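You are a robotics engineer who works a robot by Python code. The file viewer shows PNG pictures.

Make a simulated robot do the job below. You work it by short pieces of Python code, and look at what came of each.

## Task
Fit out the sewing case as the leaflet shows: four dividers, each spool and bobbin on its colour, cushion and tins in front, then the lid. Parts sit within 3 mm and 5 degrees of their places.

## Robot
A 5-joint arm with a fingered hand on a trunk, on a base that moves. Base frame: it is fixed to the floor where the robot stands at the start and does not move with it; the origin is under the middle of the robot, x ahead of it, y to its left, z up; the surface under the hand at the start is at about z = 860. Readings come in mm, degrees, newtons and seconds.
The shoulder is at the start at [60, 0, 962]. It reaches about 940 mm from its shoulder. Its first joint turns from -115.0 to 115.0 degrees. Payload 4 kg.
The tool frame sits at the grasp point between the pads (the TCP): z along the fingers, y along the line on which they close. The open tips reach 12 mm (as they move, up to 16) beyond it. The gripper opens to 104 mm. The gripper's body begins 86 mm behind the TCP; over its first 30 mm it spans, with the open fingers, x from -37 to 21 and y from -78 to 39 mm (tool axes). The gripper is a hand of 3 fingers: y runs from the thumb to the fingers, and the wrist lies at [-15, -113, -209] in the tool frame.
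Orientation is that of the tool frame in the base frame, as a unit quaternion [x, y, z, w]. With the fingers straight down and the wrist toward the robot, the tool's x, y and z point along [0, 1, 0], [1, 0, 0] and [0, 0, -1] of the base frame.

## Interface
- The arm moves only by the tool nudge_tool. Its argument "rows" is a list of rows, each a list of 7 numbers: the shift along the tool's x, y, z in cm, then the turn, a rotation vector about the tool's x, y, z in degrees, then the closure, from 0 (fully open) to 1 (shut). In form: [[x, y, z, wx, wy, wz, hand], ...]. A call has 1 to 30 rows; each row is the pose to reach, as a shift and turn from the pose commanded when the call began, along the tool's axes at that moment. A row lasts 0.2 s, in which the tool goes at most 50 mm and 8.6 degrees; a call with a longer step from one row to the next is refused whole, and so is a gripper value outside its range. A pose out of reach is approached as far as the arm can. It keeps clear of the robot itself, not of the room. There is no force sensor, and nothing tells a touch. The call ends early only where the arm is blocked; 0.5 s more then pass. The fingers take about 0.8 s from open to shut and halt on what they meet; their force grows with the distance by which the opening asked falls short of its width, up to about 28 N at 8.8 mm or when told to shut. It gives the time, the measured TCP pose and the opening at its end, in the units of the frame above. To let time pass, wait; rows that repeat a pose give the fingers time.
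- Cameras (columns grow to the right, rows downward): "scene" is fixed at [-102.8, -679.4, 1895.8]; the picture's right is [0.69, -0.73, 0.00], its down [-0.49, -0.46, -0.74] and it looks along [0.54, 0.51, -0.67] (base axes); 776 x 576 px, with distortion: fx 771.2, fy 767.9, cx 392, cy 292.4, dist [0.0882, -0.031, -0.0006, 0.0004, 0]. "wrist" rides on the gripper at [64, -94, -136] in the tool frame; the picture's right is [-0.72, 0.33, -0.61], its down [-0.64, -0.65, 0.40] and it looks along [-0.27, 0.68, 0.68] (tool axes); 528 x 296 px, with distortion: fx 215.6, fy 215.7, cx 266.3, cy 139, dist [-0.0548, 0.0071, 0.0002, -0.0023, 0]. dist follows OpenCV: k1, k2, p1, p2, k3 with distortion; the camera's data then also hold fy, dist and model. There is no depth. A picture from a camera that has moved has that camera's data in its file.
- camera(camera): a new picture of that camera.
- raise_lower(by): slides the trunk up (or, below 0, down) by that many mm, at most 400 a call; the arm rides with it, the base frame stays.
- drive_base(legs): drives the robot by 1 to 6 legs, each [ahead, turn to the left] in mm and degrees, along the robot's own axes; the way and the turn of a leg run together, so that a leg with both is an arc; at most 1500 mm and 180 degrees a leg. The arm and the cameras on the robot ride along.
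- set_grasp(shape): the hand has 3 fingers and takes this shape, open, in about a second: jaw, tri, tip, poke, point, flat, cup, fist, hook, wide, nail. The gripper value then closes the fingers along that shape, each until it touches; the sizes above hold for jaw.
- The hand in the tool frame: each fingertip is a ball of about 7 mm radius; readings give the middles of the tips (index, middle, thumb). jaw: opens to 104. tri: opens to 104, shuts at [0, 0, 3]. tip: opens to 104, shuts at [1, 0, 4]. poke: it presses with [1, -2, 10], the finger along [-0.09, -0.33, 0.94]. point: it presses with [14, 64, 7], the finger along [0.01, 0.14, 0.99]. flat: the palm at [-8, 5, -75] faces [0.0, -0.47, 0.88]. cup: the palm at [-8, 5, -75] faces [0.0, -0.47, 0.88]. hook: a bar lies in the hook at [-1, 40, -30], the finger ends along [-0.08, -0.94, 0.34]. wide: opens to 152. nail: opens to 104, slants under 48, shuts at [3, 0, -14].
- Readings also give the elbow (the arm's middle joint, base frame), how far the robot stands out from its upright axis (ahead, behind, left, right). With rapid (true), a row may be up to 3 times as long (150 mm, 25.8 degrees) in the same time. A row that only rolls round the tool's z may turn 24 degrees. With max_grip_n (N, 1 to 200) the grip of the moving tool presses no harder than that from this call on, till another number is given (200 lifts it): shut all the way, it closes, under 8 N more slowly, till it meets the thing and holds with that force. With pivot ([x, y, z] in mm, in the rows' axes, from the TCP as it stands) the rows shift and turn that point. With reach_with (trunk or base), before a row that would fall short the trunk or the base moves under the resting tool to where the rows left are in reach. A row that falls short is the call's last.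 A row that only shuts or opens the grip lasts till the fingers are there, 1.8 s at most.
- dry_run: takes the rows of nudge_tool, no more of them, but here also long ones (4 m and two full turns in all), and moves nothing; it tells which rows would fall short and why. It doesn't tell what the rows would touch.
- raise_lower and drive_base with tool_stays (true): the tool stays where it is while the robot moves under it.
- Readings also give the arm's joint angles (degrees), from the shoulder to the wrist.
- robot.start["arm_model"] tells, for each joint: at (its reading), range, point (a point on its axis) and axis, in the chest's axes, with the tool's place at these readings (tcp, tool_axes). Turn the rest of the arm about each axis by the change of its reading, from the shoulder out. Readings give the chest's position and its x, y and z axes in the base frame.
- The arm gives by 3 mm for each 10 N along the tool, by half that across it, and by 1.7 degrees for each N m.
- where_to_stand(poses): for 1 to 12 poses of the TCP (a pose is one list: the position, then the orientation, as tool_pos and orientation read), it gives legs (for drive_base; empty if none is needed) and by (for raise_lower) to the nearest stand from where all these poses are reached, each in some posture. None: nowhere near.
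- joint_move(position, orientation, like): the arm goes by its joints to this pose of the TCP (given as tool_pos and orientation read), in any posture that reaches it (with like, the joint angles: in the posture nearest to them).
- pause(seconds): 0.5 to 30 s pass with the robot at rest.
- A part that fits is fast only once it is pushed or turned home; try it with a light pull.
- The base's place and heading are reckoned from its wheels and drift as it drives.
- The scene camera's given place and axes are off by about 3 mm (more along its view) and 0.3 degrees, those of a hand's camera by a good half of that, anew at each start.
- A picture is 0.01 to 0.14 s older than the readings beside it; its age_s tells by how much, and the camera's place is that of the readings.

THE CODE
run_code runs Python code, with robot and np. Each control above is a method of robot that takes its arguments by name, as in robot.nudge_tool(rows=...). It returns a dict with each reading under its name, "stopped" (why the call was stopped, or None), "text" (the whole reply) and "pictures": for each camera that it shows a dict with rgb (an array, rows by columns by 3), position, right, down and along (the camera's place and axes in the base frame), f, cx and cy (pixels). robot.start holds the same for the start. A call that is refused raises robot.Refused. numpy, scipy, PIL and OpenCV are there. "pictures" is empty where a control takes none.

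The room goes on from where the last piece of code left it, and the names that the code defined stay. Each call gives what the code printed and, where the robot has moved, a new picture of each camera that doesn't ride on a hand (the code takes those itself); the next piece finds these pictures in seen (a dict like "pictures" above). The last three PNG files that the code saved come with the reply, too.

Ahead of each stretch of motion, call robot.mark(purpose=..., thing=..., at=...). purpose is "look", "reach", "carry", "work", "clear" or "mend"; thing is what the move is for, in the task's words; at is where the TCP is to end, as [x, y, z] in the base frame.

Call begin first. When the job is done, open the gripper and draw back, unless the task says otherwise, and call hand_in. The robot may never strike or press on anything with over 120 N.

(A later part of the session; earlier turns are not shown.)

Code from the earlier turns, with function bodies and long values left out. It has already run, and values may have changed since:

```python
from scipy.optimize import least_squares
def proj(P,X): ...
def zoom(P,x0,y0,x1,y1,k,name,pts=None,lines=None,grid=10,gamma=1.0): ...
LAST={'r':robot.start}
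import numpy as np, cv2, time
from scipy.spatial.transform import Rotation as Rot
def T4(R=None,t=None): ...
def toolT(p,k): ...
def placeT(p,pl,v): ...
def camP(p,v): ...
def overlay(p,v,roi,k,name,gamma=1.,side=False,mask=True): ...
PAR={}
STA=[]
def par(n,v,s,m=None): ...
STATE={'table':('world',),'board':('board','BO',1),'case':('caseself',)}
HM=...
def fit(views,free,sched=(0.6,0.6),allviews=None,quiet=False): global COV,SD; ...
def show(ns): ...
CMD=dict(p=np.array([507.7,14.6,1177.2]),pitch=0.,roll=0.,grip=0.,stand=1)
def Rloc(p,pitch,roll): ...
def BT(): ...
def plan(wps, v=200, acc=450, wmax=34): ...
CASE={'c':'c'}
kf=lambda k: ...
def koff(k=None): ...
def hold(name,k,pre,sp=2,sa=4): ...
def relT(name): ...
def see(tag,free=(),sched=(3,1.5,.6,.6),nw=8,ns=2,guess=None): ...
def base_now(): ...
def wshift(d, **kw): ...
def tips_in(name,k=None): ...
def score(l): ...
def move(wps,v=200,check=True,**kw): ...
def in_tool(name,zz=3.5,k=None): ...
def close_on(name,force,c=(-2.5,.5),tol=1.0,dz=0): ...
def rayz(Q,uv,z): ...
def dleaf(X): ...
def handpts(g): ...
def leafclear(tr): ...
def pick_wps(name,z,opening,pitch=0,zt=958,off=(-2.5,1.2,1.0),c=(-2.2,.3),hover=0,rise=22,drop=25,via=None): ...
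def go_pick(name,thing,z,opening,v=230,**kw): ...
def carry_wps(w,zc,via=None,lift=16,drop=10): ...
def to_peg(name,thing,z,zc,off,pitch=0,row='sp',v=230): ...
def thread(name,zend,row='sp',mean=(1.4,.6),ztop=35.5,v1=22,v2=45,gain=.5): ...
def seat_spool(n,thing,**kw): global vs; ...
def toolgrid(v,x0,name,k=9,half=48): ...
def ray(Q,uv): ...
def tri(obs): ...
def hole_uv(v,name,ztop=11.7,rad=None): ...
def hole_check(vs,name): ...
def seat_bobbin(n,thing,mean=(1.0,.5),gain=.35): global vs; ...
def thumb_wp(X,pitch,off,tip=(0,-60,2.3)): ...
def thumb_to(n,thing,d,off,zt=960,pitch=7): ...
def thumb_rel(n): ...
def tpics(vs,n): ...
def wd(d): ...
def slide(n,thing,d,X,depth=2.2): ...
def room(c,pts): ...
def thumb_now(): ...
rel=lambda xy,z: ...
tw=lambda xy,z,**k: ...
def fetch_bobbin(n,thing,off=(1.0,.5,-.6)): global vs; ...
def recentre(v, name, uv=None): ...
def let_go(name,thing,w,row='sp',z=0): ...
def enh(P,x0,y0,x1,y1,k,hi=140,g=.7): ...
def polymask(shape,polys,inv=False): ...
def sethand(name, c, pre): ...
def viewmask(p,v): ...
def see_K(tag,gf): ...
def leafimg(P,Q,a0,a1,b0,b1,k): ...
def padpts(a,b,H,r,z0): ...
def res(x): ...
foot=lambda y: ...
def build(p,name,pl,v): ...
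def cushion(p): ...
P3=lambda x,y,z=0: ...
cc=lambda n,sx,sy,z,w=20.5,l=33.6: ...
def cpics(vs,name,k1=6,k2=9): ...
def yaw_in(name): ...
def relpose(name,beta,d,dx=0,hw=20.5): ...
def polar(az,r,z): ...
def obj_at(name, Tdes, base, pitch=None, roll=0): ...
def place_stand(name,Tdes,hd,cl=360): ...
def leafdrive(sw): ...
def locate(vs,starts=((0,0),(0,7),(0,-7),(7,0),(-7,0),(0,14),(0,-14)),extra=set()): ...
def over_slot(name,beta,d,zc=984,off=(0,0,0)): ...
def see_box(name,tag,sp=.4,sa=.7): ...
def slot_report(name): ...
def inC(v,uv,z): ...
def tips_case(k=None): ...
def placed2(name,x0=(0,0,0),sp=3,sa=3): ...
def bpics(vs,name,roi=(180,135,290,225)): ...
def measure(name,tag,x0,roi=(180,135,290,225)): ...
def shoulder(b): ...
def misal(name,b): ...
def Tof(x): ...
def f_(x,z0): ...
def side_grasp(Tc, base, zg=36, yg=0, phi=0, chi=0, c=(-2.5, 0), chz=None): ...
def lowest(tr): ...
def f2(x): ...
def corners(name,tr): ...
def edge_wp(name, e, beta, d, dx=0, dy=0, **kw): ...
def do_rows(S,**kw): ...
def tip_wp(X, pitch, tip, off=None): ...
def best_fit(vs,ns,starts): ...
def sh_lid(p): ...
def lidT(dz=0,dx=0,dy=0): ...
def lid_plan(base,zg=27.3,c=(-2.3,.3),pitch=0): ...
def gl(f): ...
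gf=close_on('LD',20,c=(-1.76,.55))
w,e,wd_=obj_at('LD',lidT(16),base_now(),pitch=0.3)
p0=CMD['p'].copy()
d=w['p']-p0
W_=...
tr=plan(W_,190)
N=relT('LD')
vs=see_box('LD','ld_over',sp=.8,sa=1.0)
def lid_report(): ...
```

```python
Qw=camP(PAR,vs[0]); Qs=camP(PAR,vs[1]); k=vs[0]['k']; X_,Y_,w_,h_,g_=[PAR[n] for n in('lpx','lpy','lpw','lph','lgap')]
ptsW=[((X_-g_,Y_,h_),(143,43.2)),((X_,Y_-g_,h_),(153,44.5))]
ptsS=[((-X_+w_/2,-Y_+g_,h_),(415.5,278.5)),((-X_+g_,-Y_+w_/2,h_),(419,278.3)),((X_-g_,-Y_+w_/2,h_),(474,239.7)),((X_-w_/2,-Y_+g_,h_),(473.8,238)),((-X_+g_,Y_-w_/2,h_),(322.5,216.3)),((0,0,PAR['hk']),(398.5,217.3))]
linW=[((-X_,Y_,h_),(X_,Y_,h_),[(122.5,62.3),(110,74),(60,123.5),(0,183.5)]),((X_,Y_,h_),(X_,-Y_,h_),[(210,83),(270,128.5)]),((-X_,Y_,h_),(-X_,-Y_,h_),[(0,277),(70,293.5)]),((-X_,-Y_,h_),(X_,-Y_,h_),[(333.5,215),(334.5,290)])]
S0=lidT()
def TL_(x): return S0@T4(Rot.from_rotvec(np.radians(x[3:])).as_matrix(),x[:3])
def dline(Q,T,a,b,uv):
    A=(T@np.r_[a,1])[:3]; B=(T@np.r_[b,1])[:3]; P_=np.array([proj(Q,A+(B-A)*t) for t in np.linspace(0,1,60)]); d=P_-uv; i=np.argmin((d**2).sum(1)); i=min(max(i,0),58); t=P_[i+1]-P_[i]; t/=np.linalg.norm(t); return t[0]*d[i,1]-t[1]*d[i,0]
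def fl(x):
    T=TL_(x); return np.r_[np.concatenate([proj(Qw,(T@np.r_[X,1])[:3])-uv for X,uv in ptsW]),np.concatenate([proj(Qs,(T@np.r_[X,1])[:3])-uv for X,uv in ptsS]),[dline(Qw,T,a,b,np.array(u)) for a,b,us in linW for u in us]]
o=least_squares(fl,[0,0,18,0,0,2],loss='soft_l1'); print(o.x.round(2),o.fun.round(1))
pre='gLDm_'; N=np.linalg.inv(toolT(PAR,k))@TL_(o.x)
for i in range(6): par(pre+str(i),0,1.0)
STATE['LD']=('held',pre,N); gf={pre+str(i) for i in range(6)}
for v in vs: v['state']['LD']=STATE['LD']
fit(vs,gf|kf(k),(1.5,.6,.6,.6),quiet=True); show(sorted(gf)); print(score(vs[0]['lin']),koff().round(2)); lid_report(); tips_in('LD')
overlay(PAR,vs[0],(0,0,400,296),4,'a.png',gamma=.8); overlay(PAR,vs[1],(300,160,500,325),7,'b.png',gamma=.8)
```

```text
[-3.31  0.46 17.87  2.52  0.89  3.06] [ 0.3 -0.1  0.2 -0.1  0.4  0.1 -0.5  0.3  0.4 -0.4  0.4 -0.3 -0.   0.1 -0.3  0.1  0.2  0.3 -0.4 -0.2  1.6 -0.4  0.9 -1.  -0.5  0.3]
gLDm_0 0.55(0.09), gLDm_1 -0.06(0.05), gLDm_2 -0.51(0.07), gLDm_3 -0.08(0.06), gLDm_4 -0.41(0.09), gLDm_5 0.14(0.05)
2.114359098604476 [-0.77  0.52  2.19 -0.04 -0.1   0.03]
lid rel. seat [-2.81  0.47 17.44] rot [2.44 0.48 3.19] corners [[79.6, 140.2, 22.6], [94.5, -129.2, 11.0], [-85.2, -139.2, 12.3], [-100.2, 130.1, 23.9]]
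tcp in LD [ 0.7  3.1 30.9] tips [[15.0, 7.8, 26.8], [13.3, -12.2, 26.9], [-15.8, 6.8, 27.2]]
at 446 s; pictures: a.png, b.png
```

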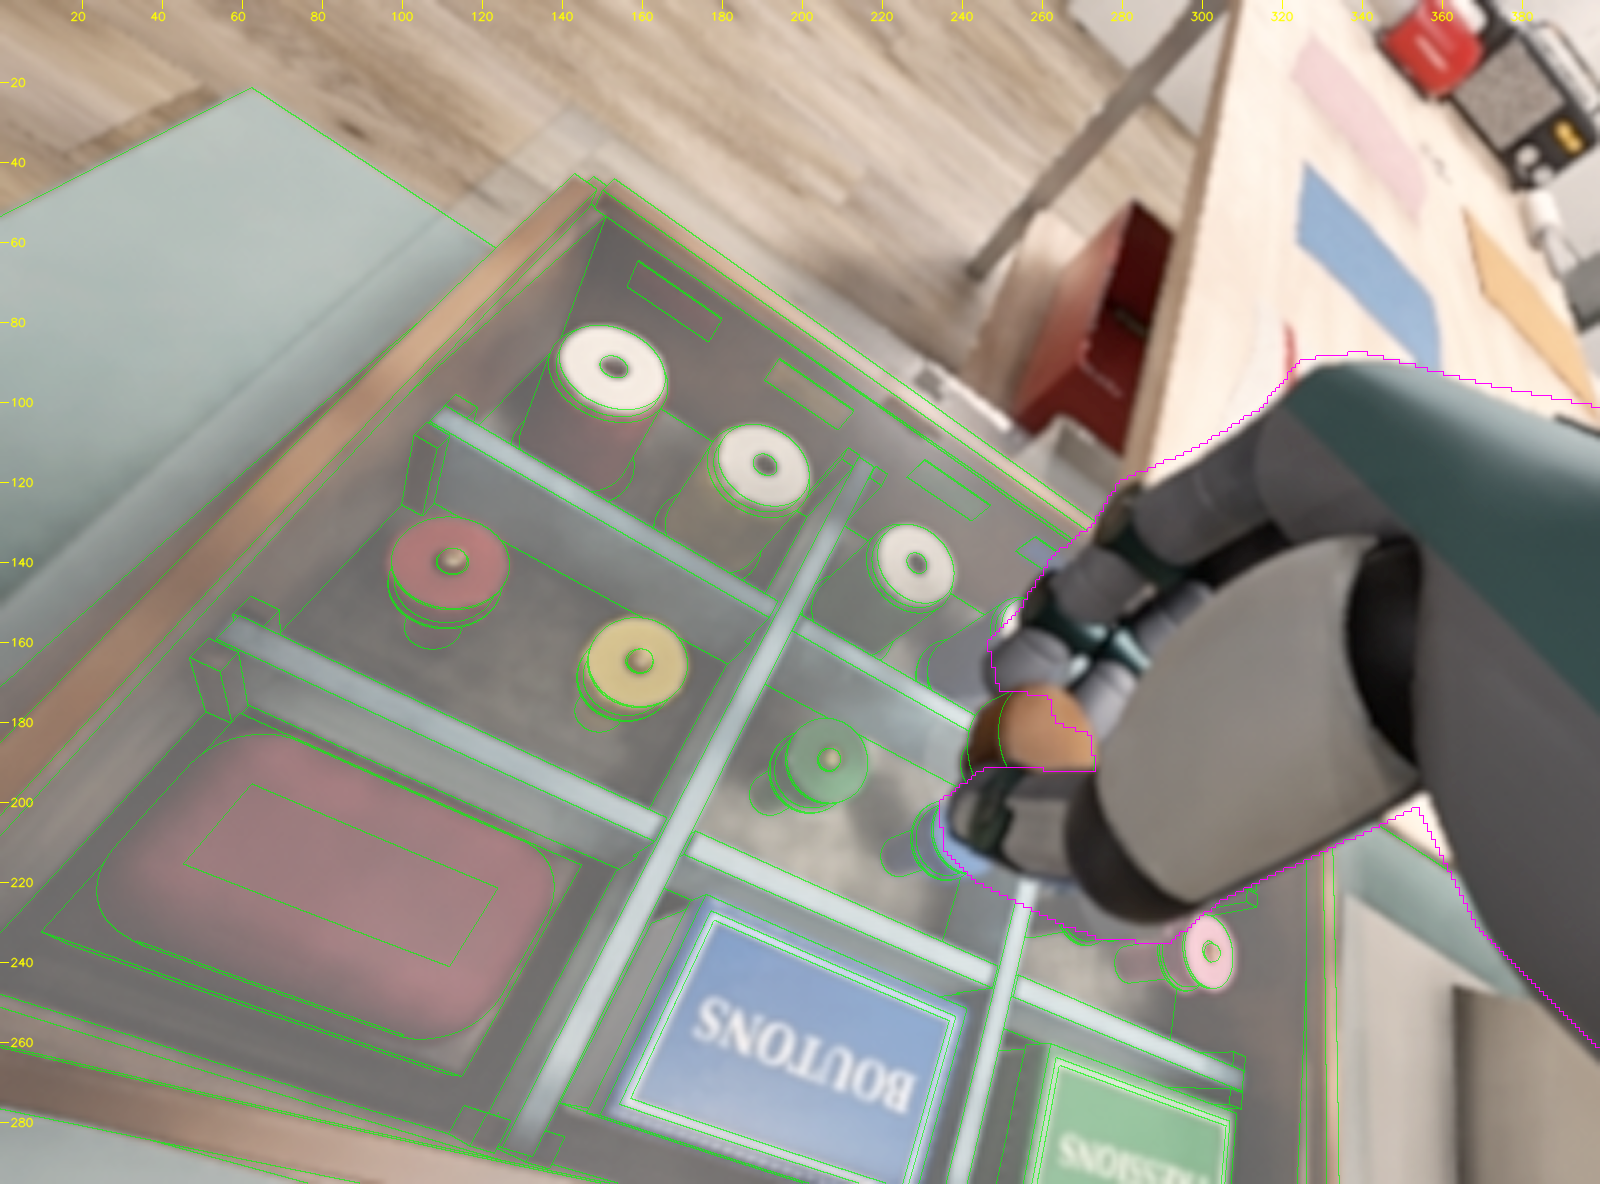

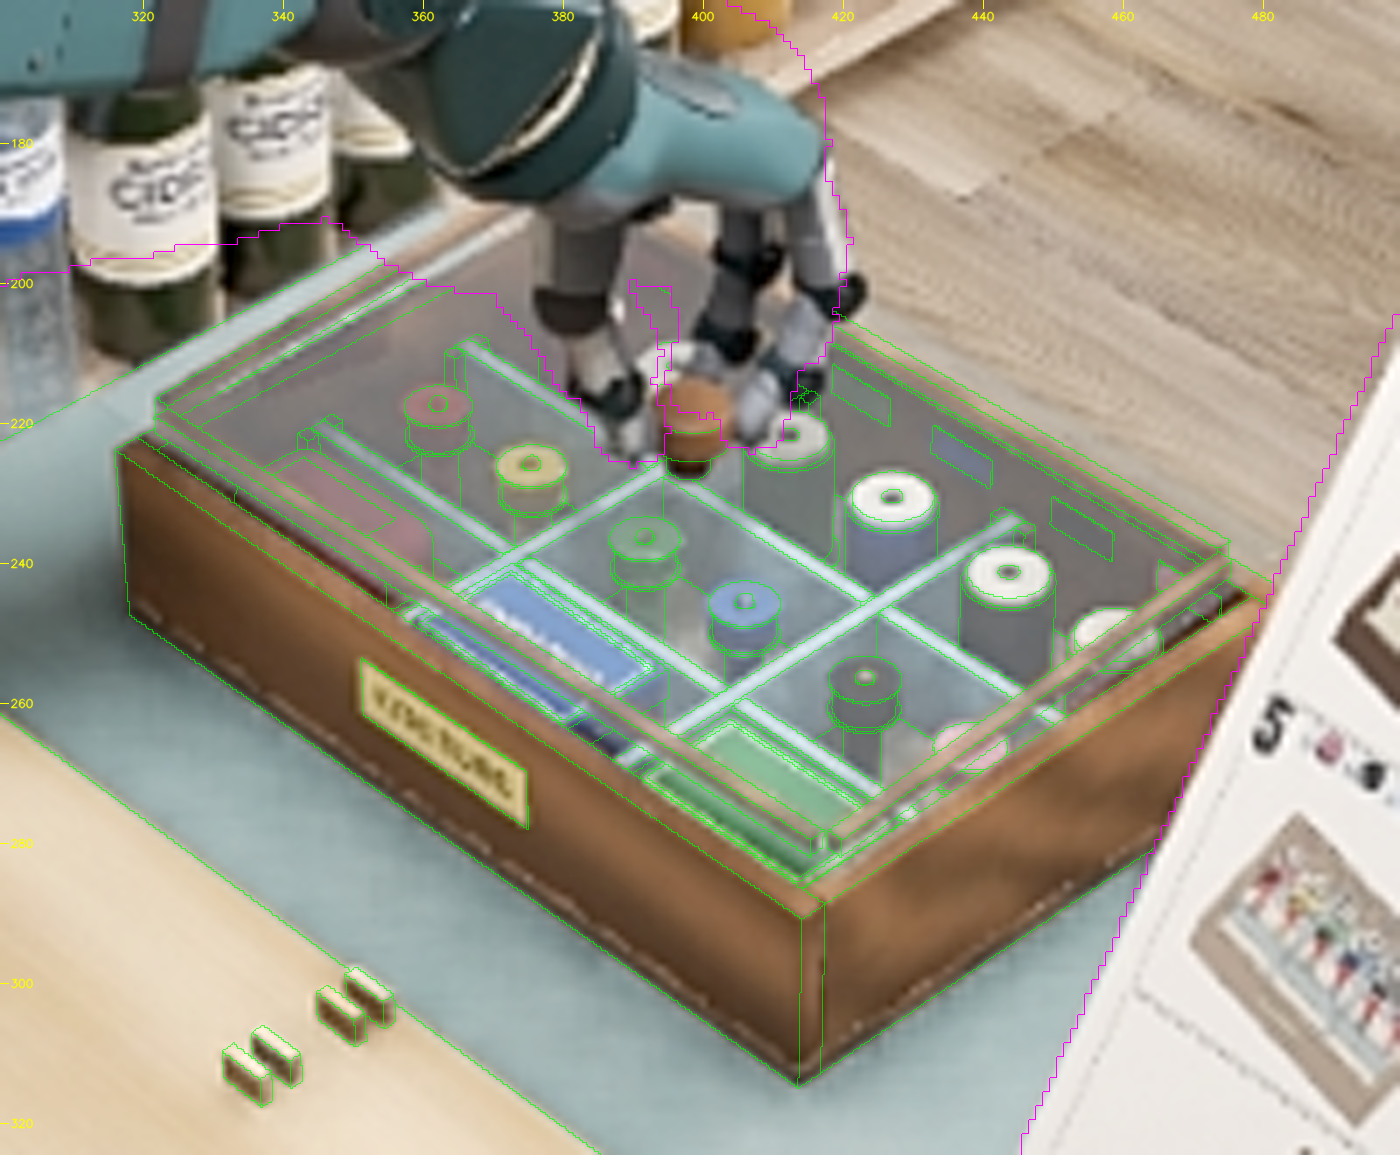

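```python
def lid_wp(P_,tgt,yaw=0,ry=0,roll=None,pitch=None,**kw):
    k=len(STA)-1; N=relT('LD'); Si=np.linalg.inv(lidT()); ko=koff(); Rk=Rot.from_rotvec(np.radians(ko[3:])).as_matrix()
    E_=lambda x:Si@BT()@T4(Rk@Rloc(x[:3],x[3],x[4]),x[:3]+ko[:3])@N
    def f(x):
        E=E_(x); return np.r_[(E@np.r_[P_,1])[:3]-tgt,(np.degrees(-E[2,0])-ry)*3 if pitch is None else x[3]-pitch,(np.degrees(-E[0,1])-yaw)*3 if roll is None else x[4]-roll]
    x=least_squares(f,np.r_[CMD['p'],CMD['pitch'],CMD['roll']]).x; E=E_(x)
    print('plan',E[:3,3].round(2),np.degrees(Rot.from_matrix(E[:3,:3]).as_rotvec()).round(2),'pitch %.2f roll %.2f'%(x[3],x[4]),(x[:3]-CMD['p']).round(1))
    return dict(p=x[:3],pitch=x[3],roll=x[4],**kw)
def see_lid(tag,sp=.6,sa=.7):
    n=0
    while 'gLD%d_0'%n in PAR: n+=1
    gf=hold('LD',len(STA)-1,'gLD%d_'%n,sp,sa); vs=see(tag,gf,(3,3,1.5,1.5,1.5,.6,.6,.6),nw=8,ns=3); print('in-hand change',np.round([PAR[n] for n in sorted(gf)],2),'score %.2f'%score(vs[0]['lin']),LAST['r']['fingertips']); lid_report()
    overlay(PAR,vs[0],(0,20,360,296),4,'a.png',gamma=.8); overlay(PAR,vs[1],(305,175,495,320),7,'b.png',gamma=.8); return vs,gf
w=lid_wp([0,-134.5,0],[0,-133.3,9.0])
robot.mark(purpose='carry',thing='lid',at=[814.,162.,949.])
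move([w],v=40)
vs,gf=see_lid('ld_2')
```

```text
plan [ 0.    0.75 20.03] [ 4.7  0.  -0. ] pitch 0.30 roll 3.77 [ 1.  -2.7  2.6]
t 446.7  read-cmd [-0.4 -2.9  1.1] [-0.19  0.13  0.11] fk-cmd [-1.1 -1.4  1.3] w 14.5 chz 1068.8 qc [58.18 54.99 50.3  37.41  3.77] dq [ 0.12  0.01 -0.2   0.09 -0.37]
tiles 378 med shift 0.35 koff [-0.19 -1.35  1.11 -0.17  0.13  0.32] reading [-1.23 -1.92  1.55 -0.2   0.17  0.19]
in-hand change [ 0.23  0.02  0.18 -0.49  0.03 -1.34] score 2.22 [[7.7, 12.9, 4.1], [-11.2, 14.6, 3.8], [0.3, -17.0, 3.3]]
lid rel. seat [ 2.   -0.17 19.14] rot [ 3.95  0.15 -1.05] corners [[94.5, 132.8, 28.1], [89.5, -136.5, 9.6], [-90.5, -133.2, 10.1], [-85.5, 136.1, 28.7]]
at 447 s; pictures: scene, a.png, b.png
```

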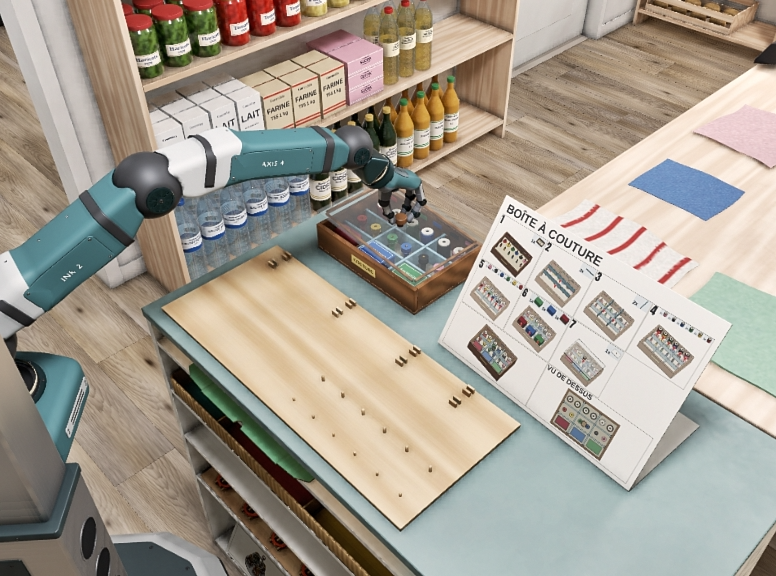

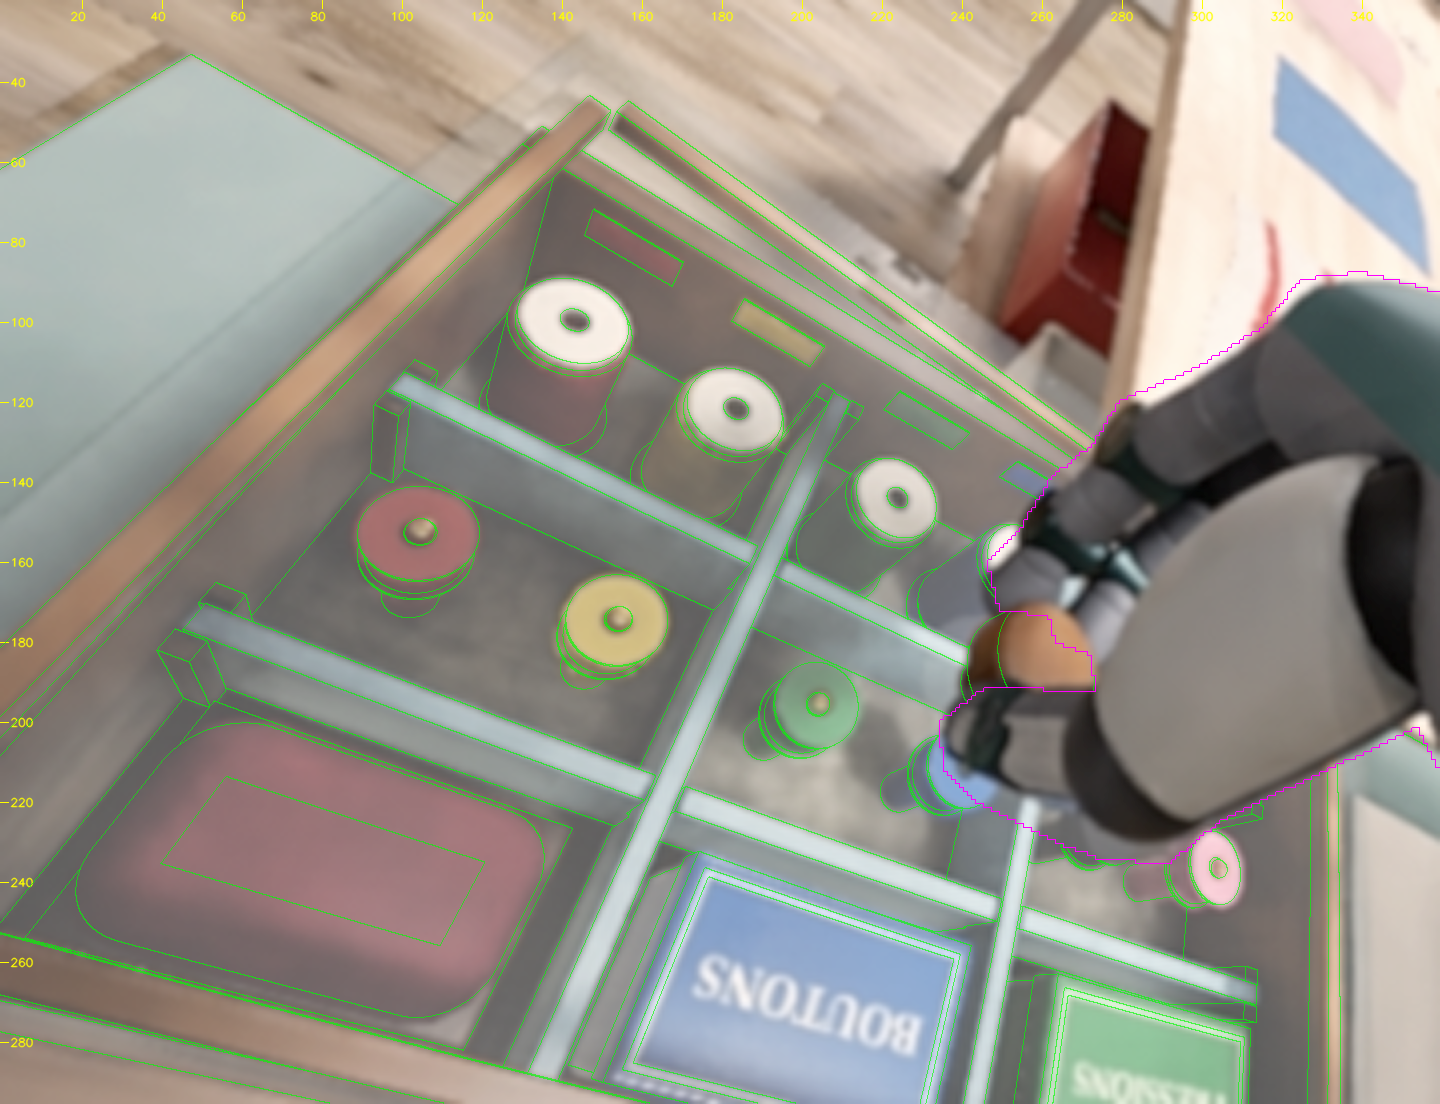

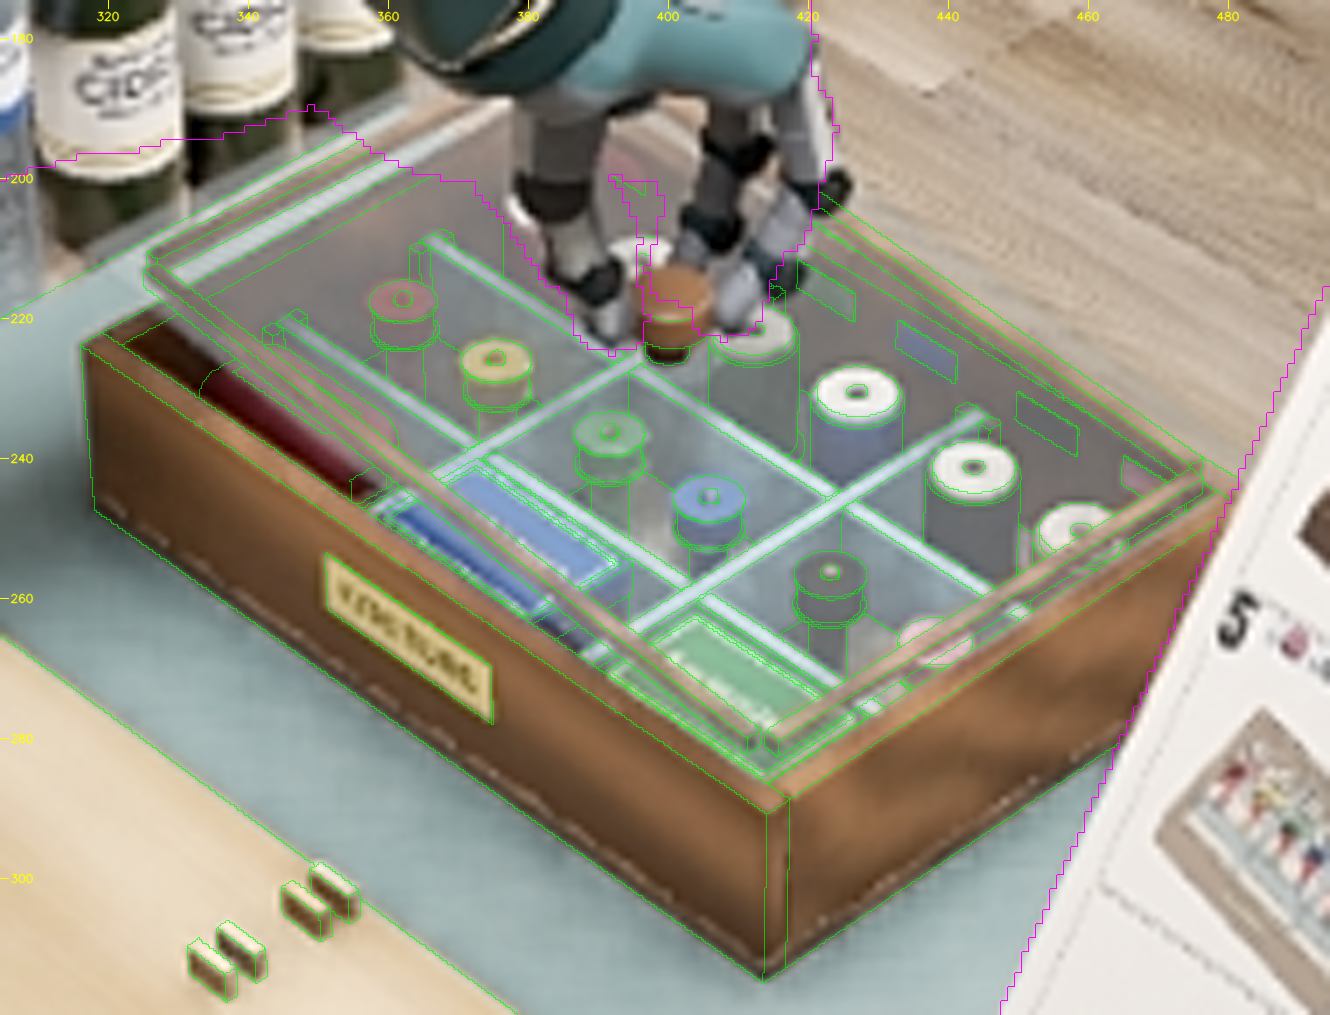

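```python
vs,gf=see_lid('ld_2b')
```

```text
tiles 378 med shift 0.36 koff [-0.19 -1.37  1.12 -0.15  0.13  0.33] reading [-1.23 -1.92  1.55 -0.2   0.17  0.19]
in-hand change [ 0.04  0.04 -0.05 -0.04 -0.01 -0.04] score 2.25 [[7.7, 12.9, 4.1], [-11.2, 14.6, 3.8], [0.3, -17.0, 3.3]]
lid rel. seat [ 2.04 -0.14 19.1 ] rot [ 3.92  0.15 -1.09] corners [[94.6, 132.8, 28.0], [89.4, -136.5, 9.6], [-90.5, -133.1, 10.2], [-85.4, 136.2, 28.6]]
at 447 s; pictures: a.png, b.png
```

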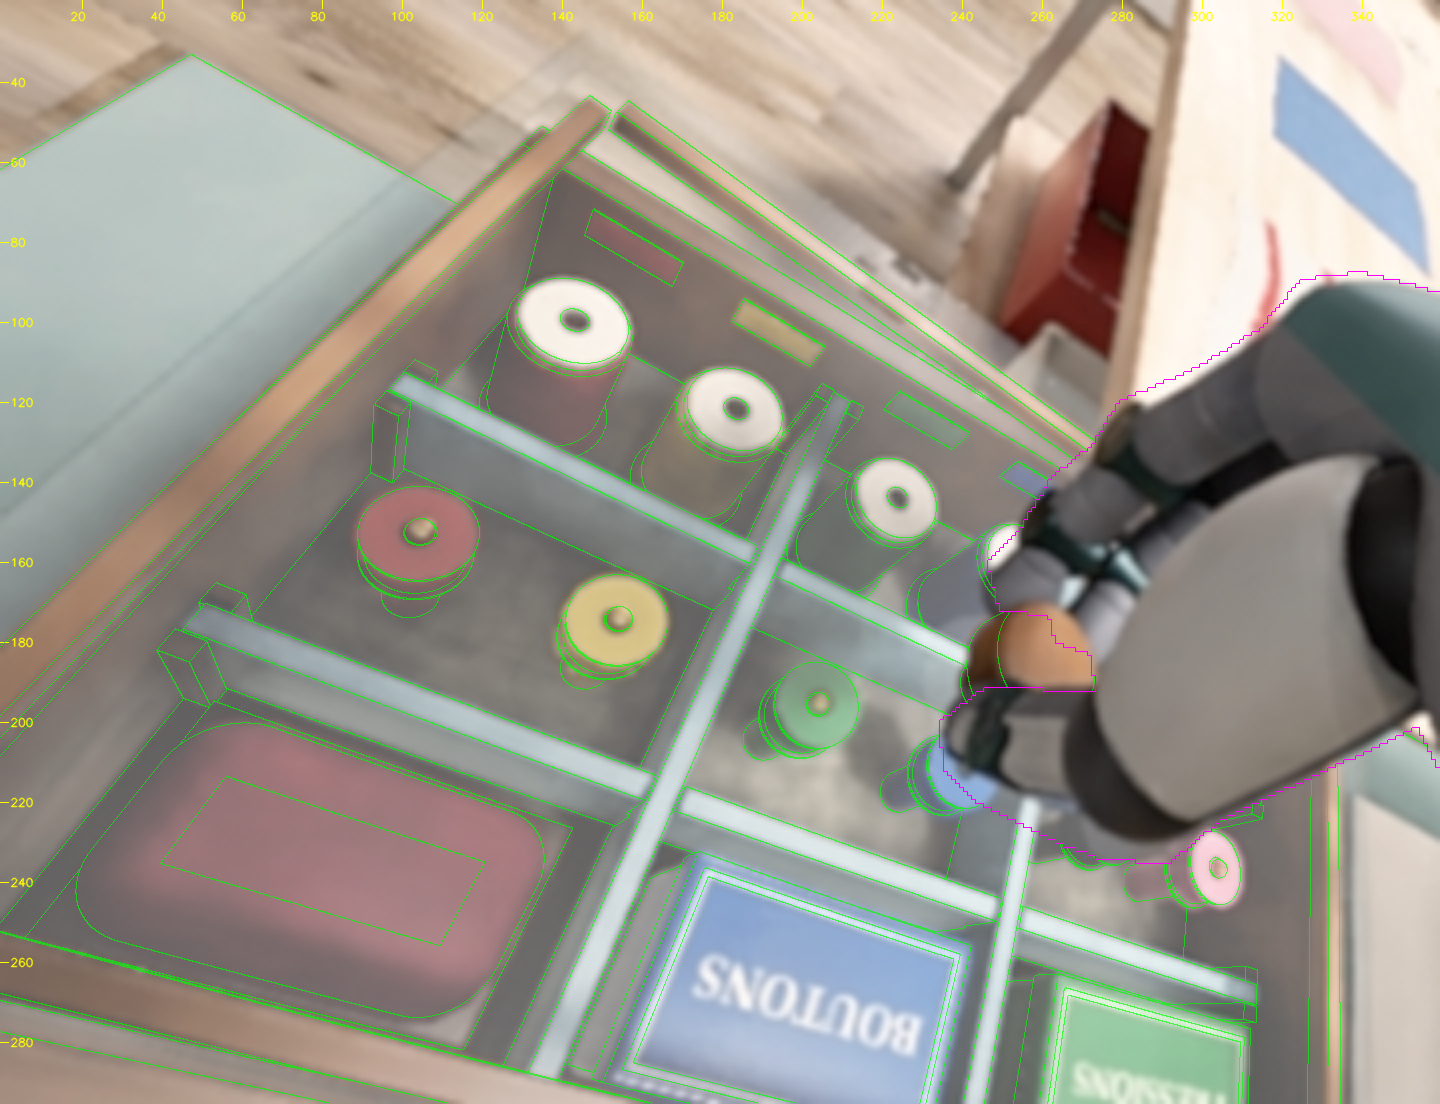

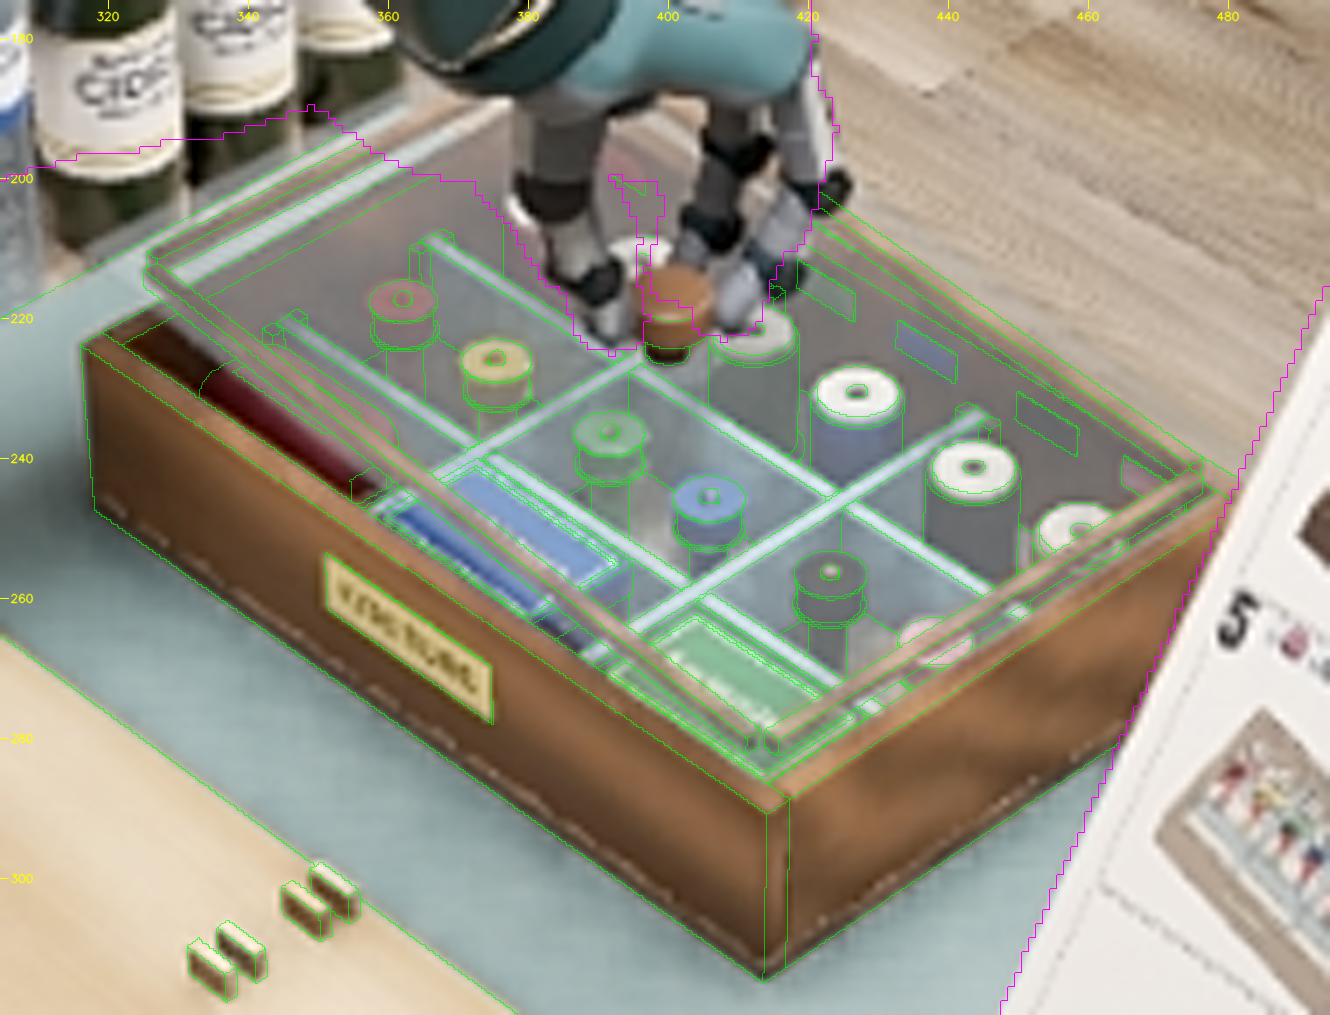

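```python
w=lid_wp([0,-134.5,0],[0.2,-132.6,7.4],yaw=-.15)
robot.mark(purpose='carry',thing='lid',at=[814.,162.,949.])
move([w],v=10)
vs,gf=see_lid('ld_3')
```

```text
plan [ 0.55  1.68 15.16] [ 3.31 -0.   -0.15] pitch 0.58 roll 2.82 [ 0.6  2.6 -3.9]
t 447.6  read-cmd [-0.2 -2.7  1.1] [-0.11 -0.15 -0.1 ] fk-cmd [-0.5 -1.5  0.6] w 14.5 chz 1068.8 qc [58.   54.5  51.92 36.01  2.82] dq [ 0.1   0.   -0.02 -0.21  0.08]
tiles 378 med shift 0.35 koff [-0.18 -1.57  1.14 -0.15 -0.22 -0.07] reading [-0.53 -1.93  1.08 -0.13 -0.11 -0.22]
in-hand change [-0.16  0.15 -0.09  0.29 -0.14 -0.1 ] score 2.20 [[7.7, 12.9, 4.1], [-11.2, 14.6, 3.8], [0.3, -17.0, 3.3]]
lid rel. seat [ 0.68  1.86 15.1 ] rot [ 3.87 -0.38 -0.65] corners [[92.2, 135.5, 24.8], [89.2, -133.9, 6.5], [-90.8, -131.8, 5.4], [-87.8, 137.6, 23.7]]
at 448 s; pictures: scene, a.png, b.png
```

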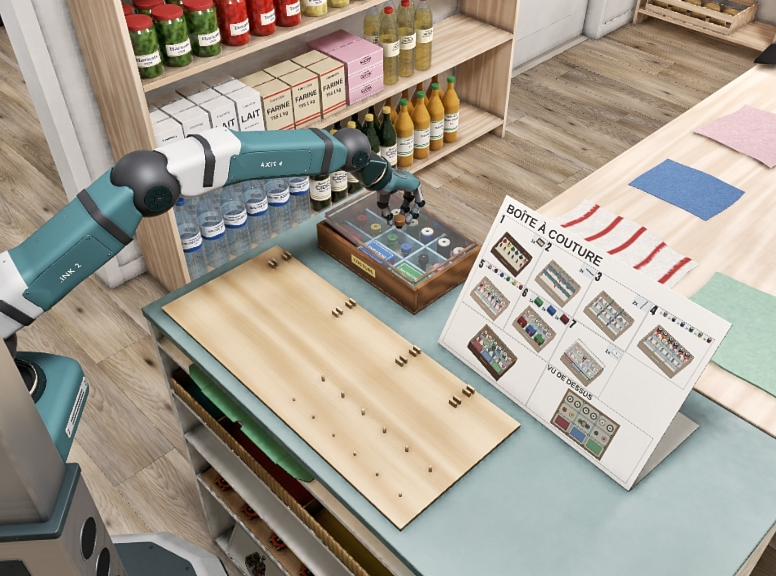

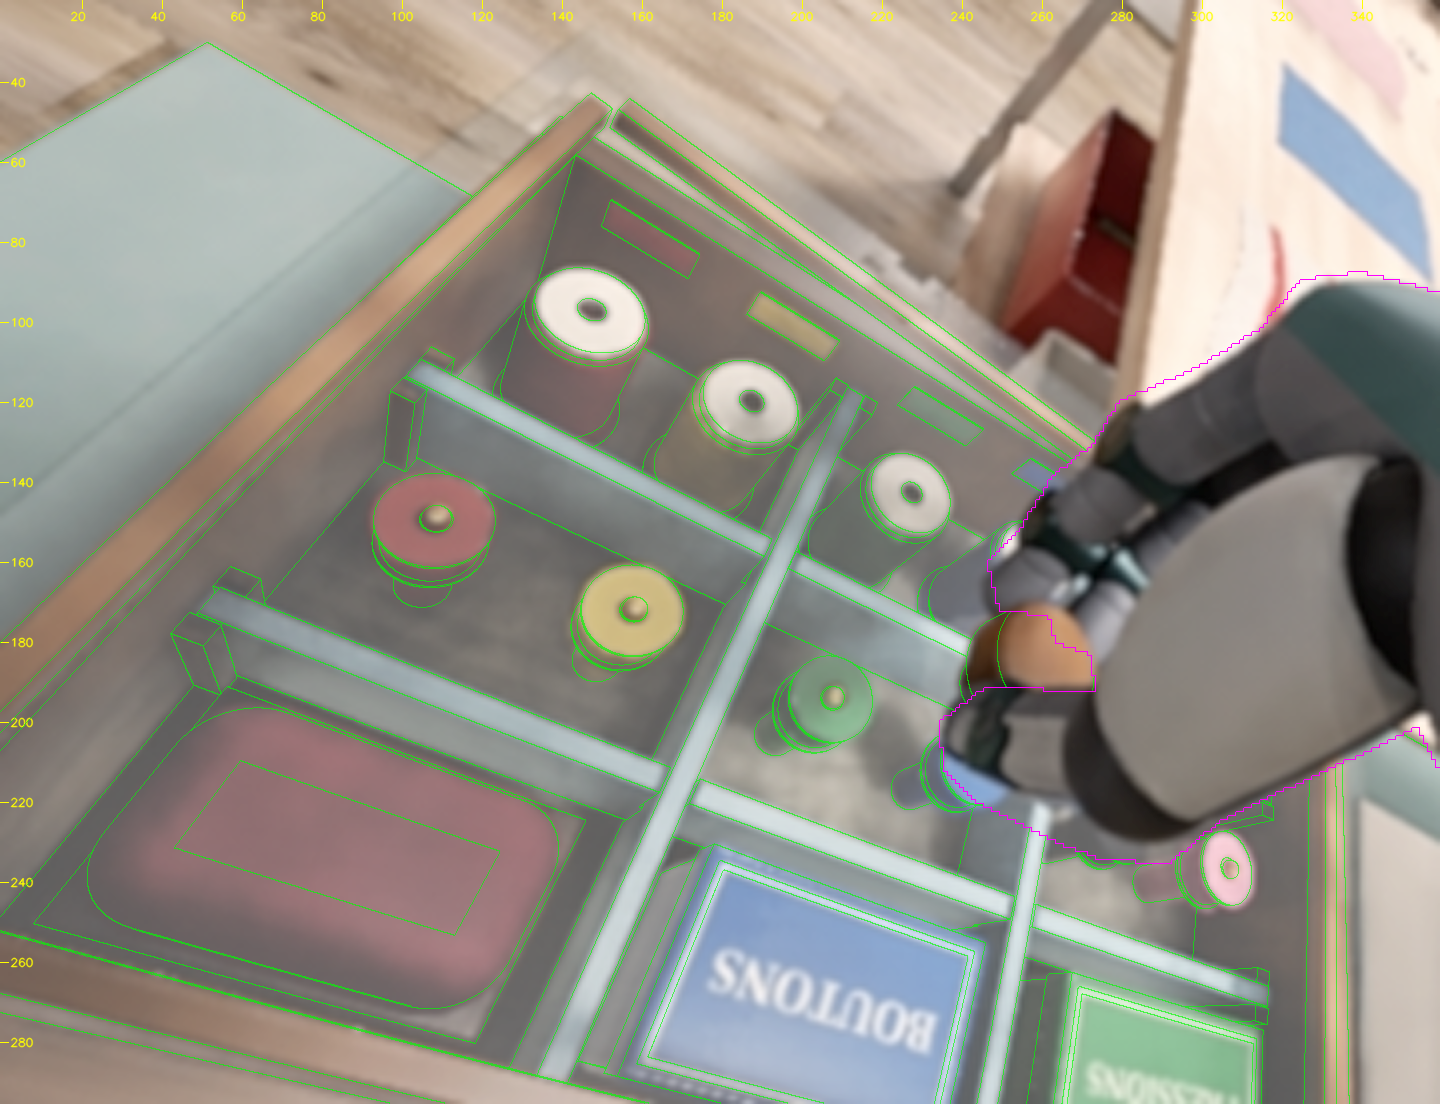

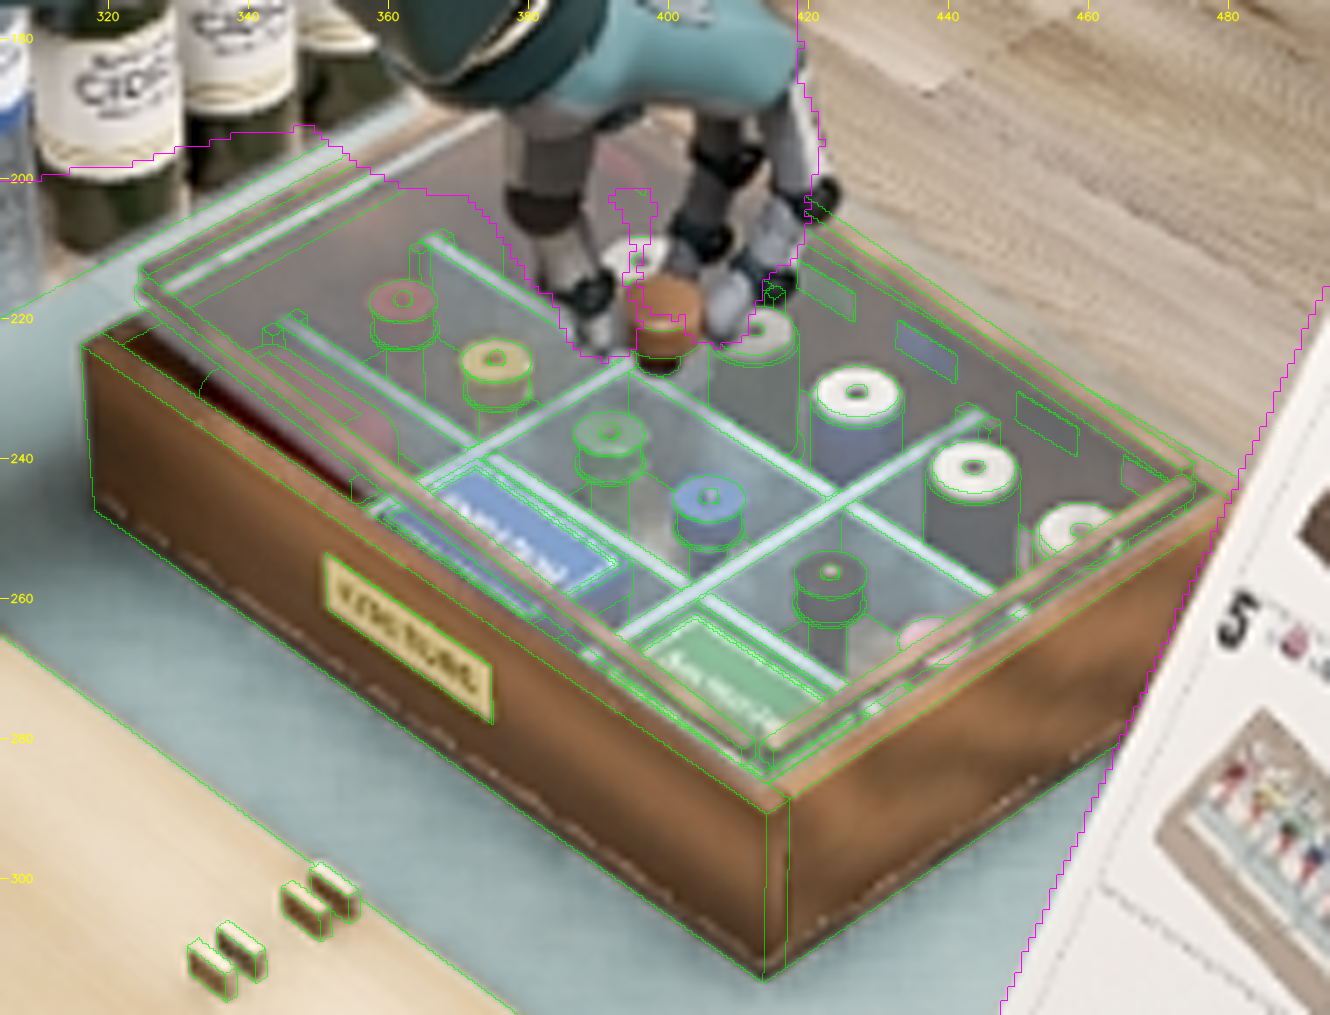

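```python
W_=[wshift([.4,0,-2.2],blend=1),wshift([.2,-1.3,-5.5])]
robot.mark(purpose='carry',thing='lid',at=[814.,162.,949.])
move(W_,v=12)
vs,gf=see_lid('ld_4')
```

```text
t 448.6  read-cmd [-0.1 -0.5  1.1] [-0.2  -0.02 -0.1 ] fk-cmd [-1.  -1.   0.7] w 14.7 chz 1068.8 qc [58.09 54.86 52.15 35.42  2.82] dq [ 0.11 -0.16  0.25 -0.32 -0.02]
tiles 378 med shift 0.40 koff [-0.28 -0.88  0.75 -0.14 -0.19 -0.02] reading [-0.61 -1.06  1.26 -0.22 -0.16 -0.09]
in-hand change [-0.03 -0.14 -0.08 -0.53  0.32  0.92] score 2.16 [[7.7, 12.9, 4.1], [-10.3, 15.5, 4.2], [0.3, -17.0, 3.3]]
lid rel. seat [0.24 0.79 9.12] rot [ 3.32 -0.06  0.24] corners [[89.7, 135.9, 17.0], [90.8, -133.6, 1.4], [-89.2, -134.4, 1.2], [-90.3, 135.2, 16.8]]
at 449 s; pictures: scene, a.png, b.png
```

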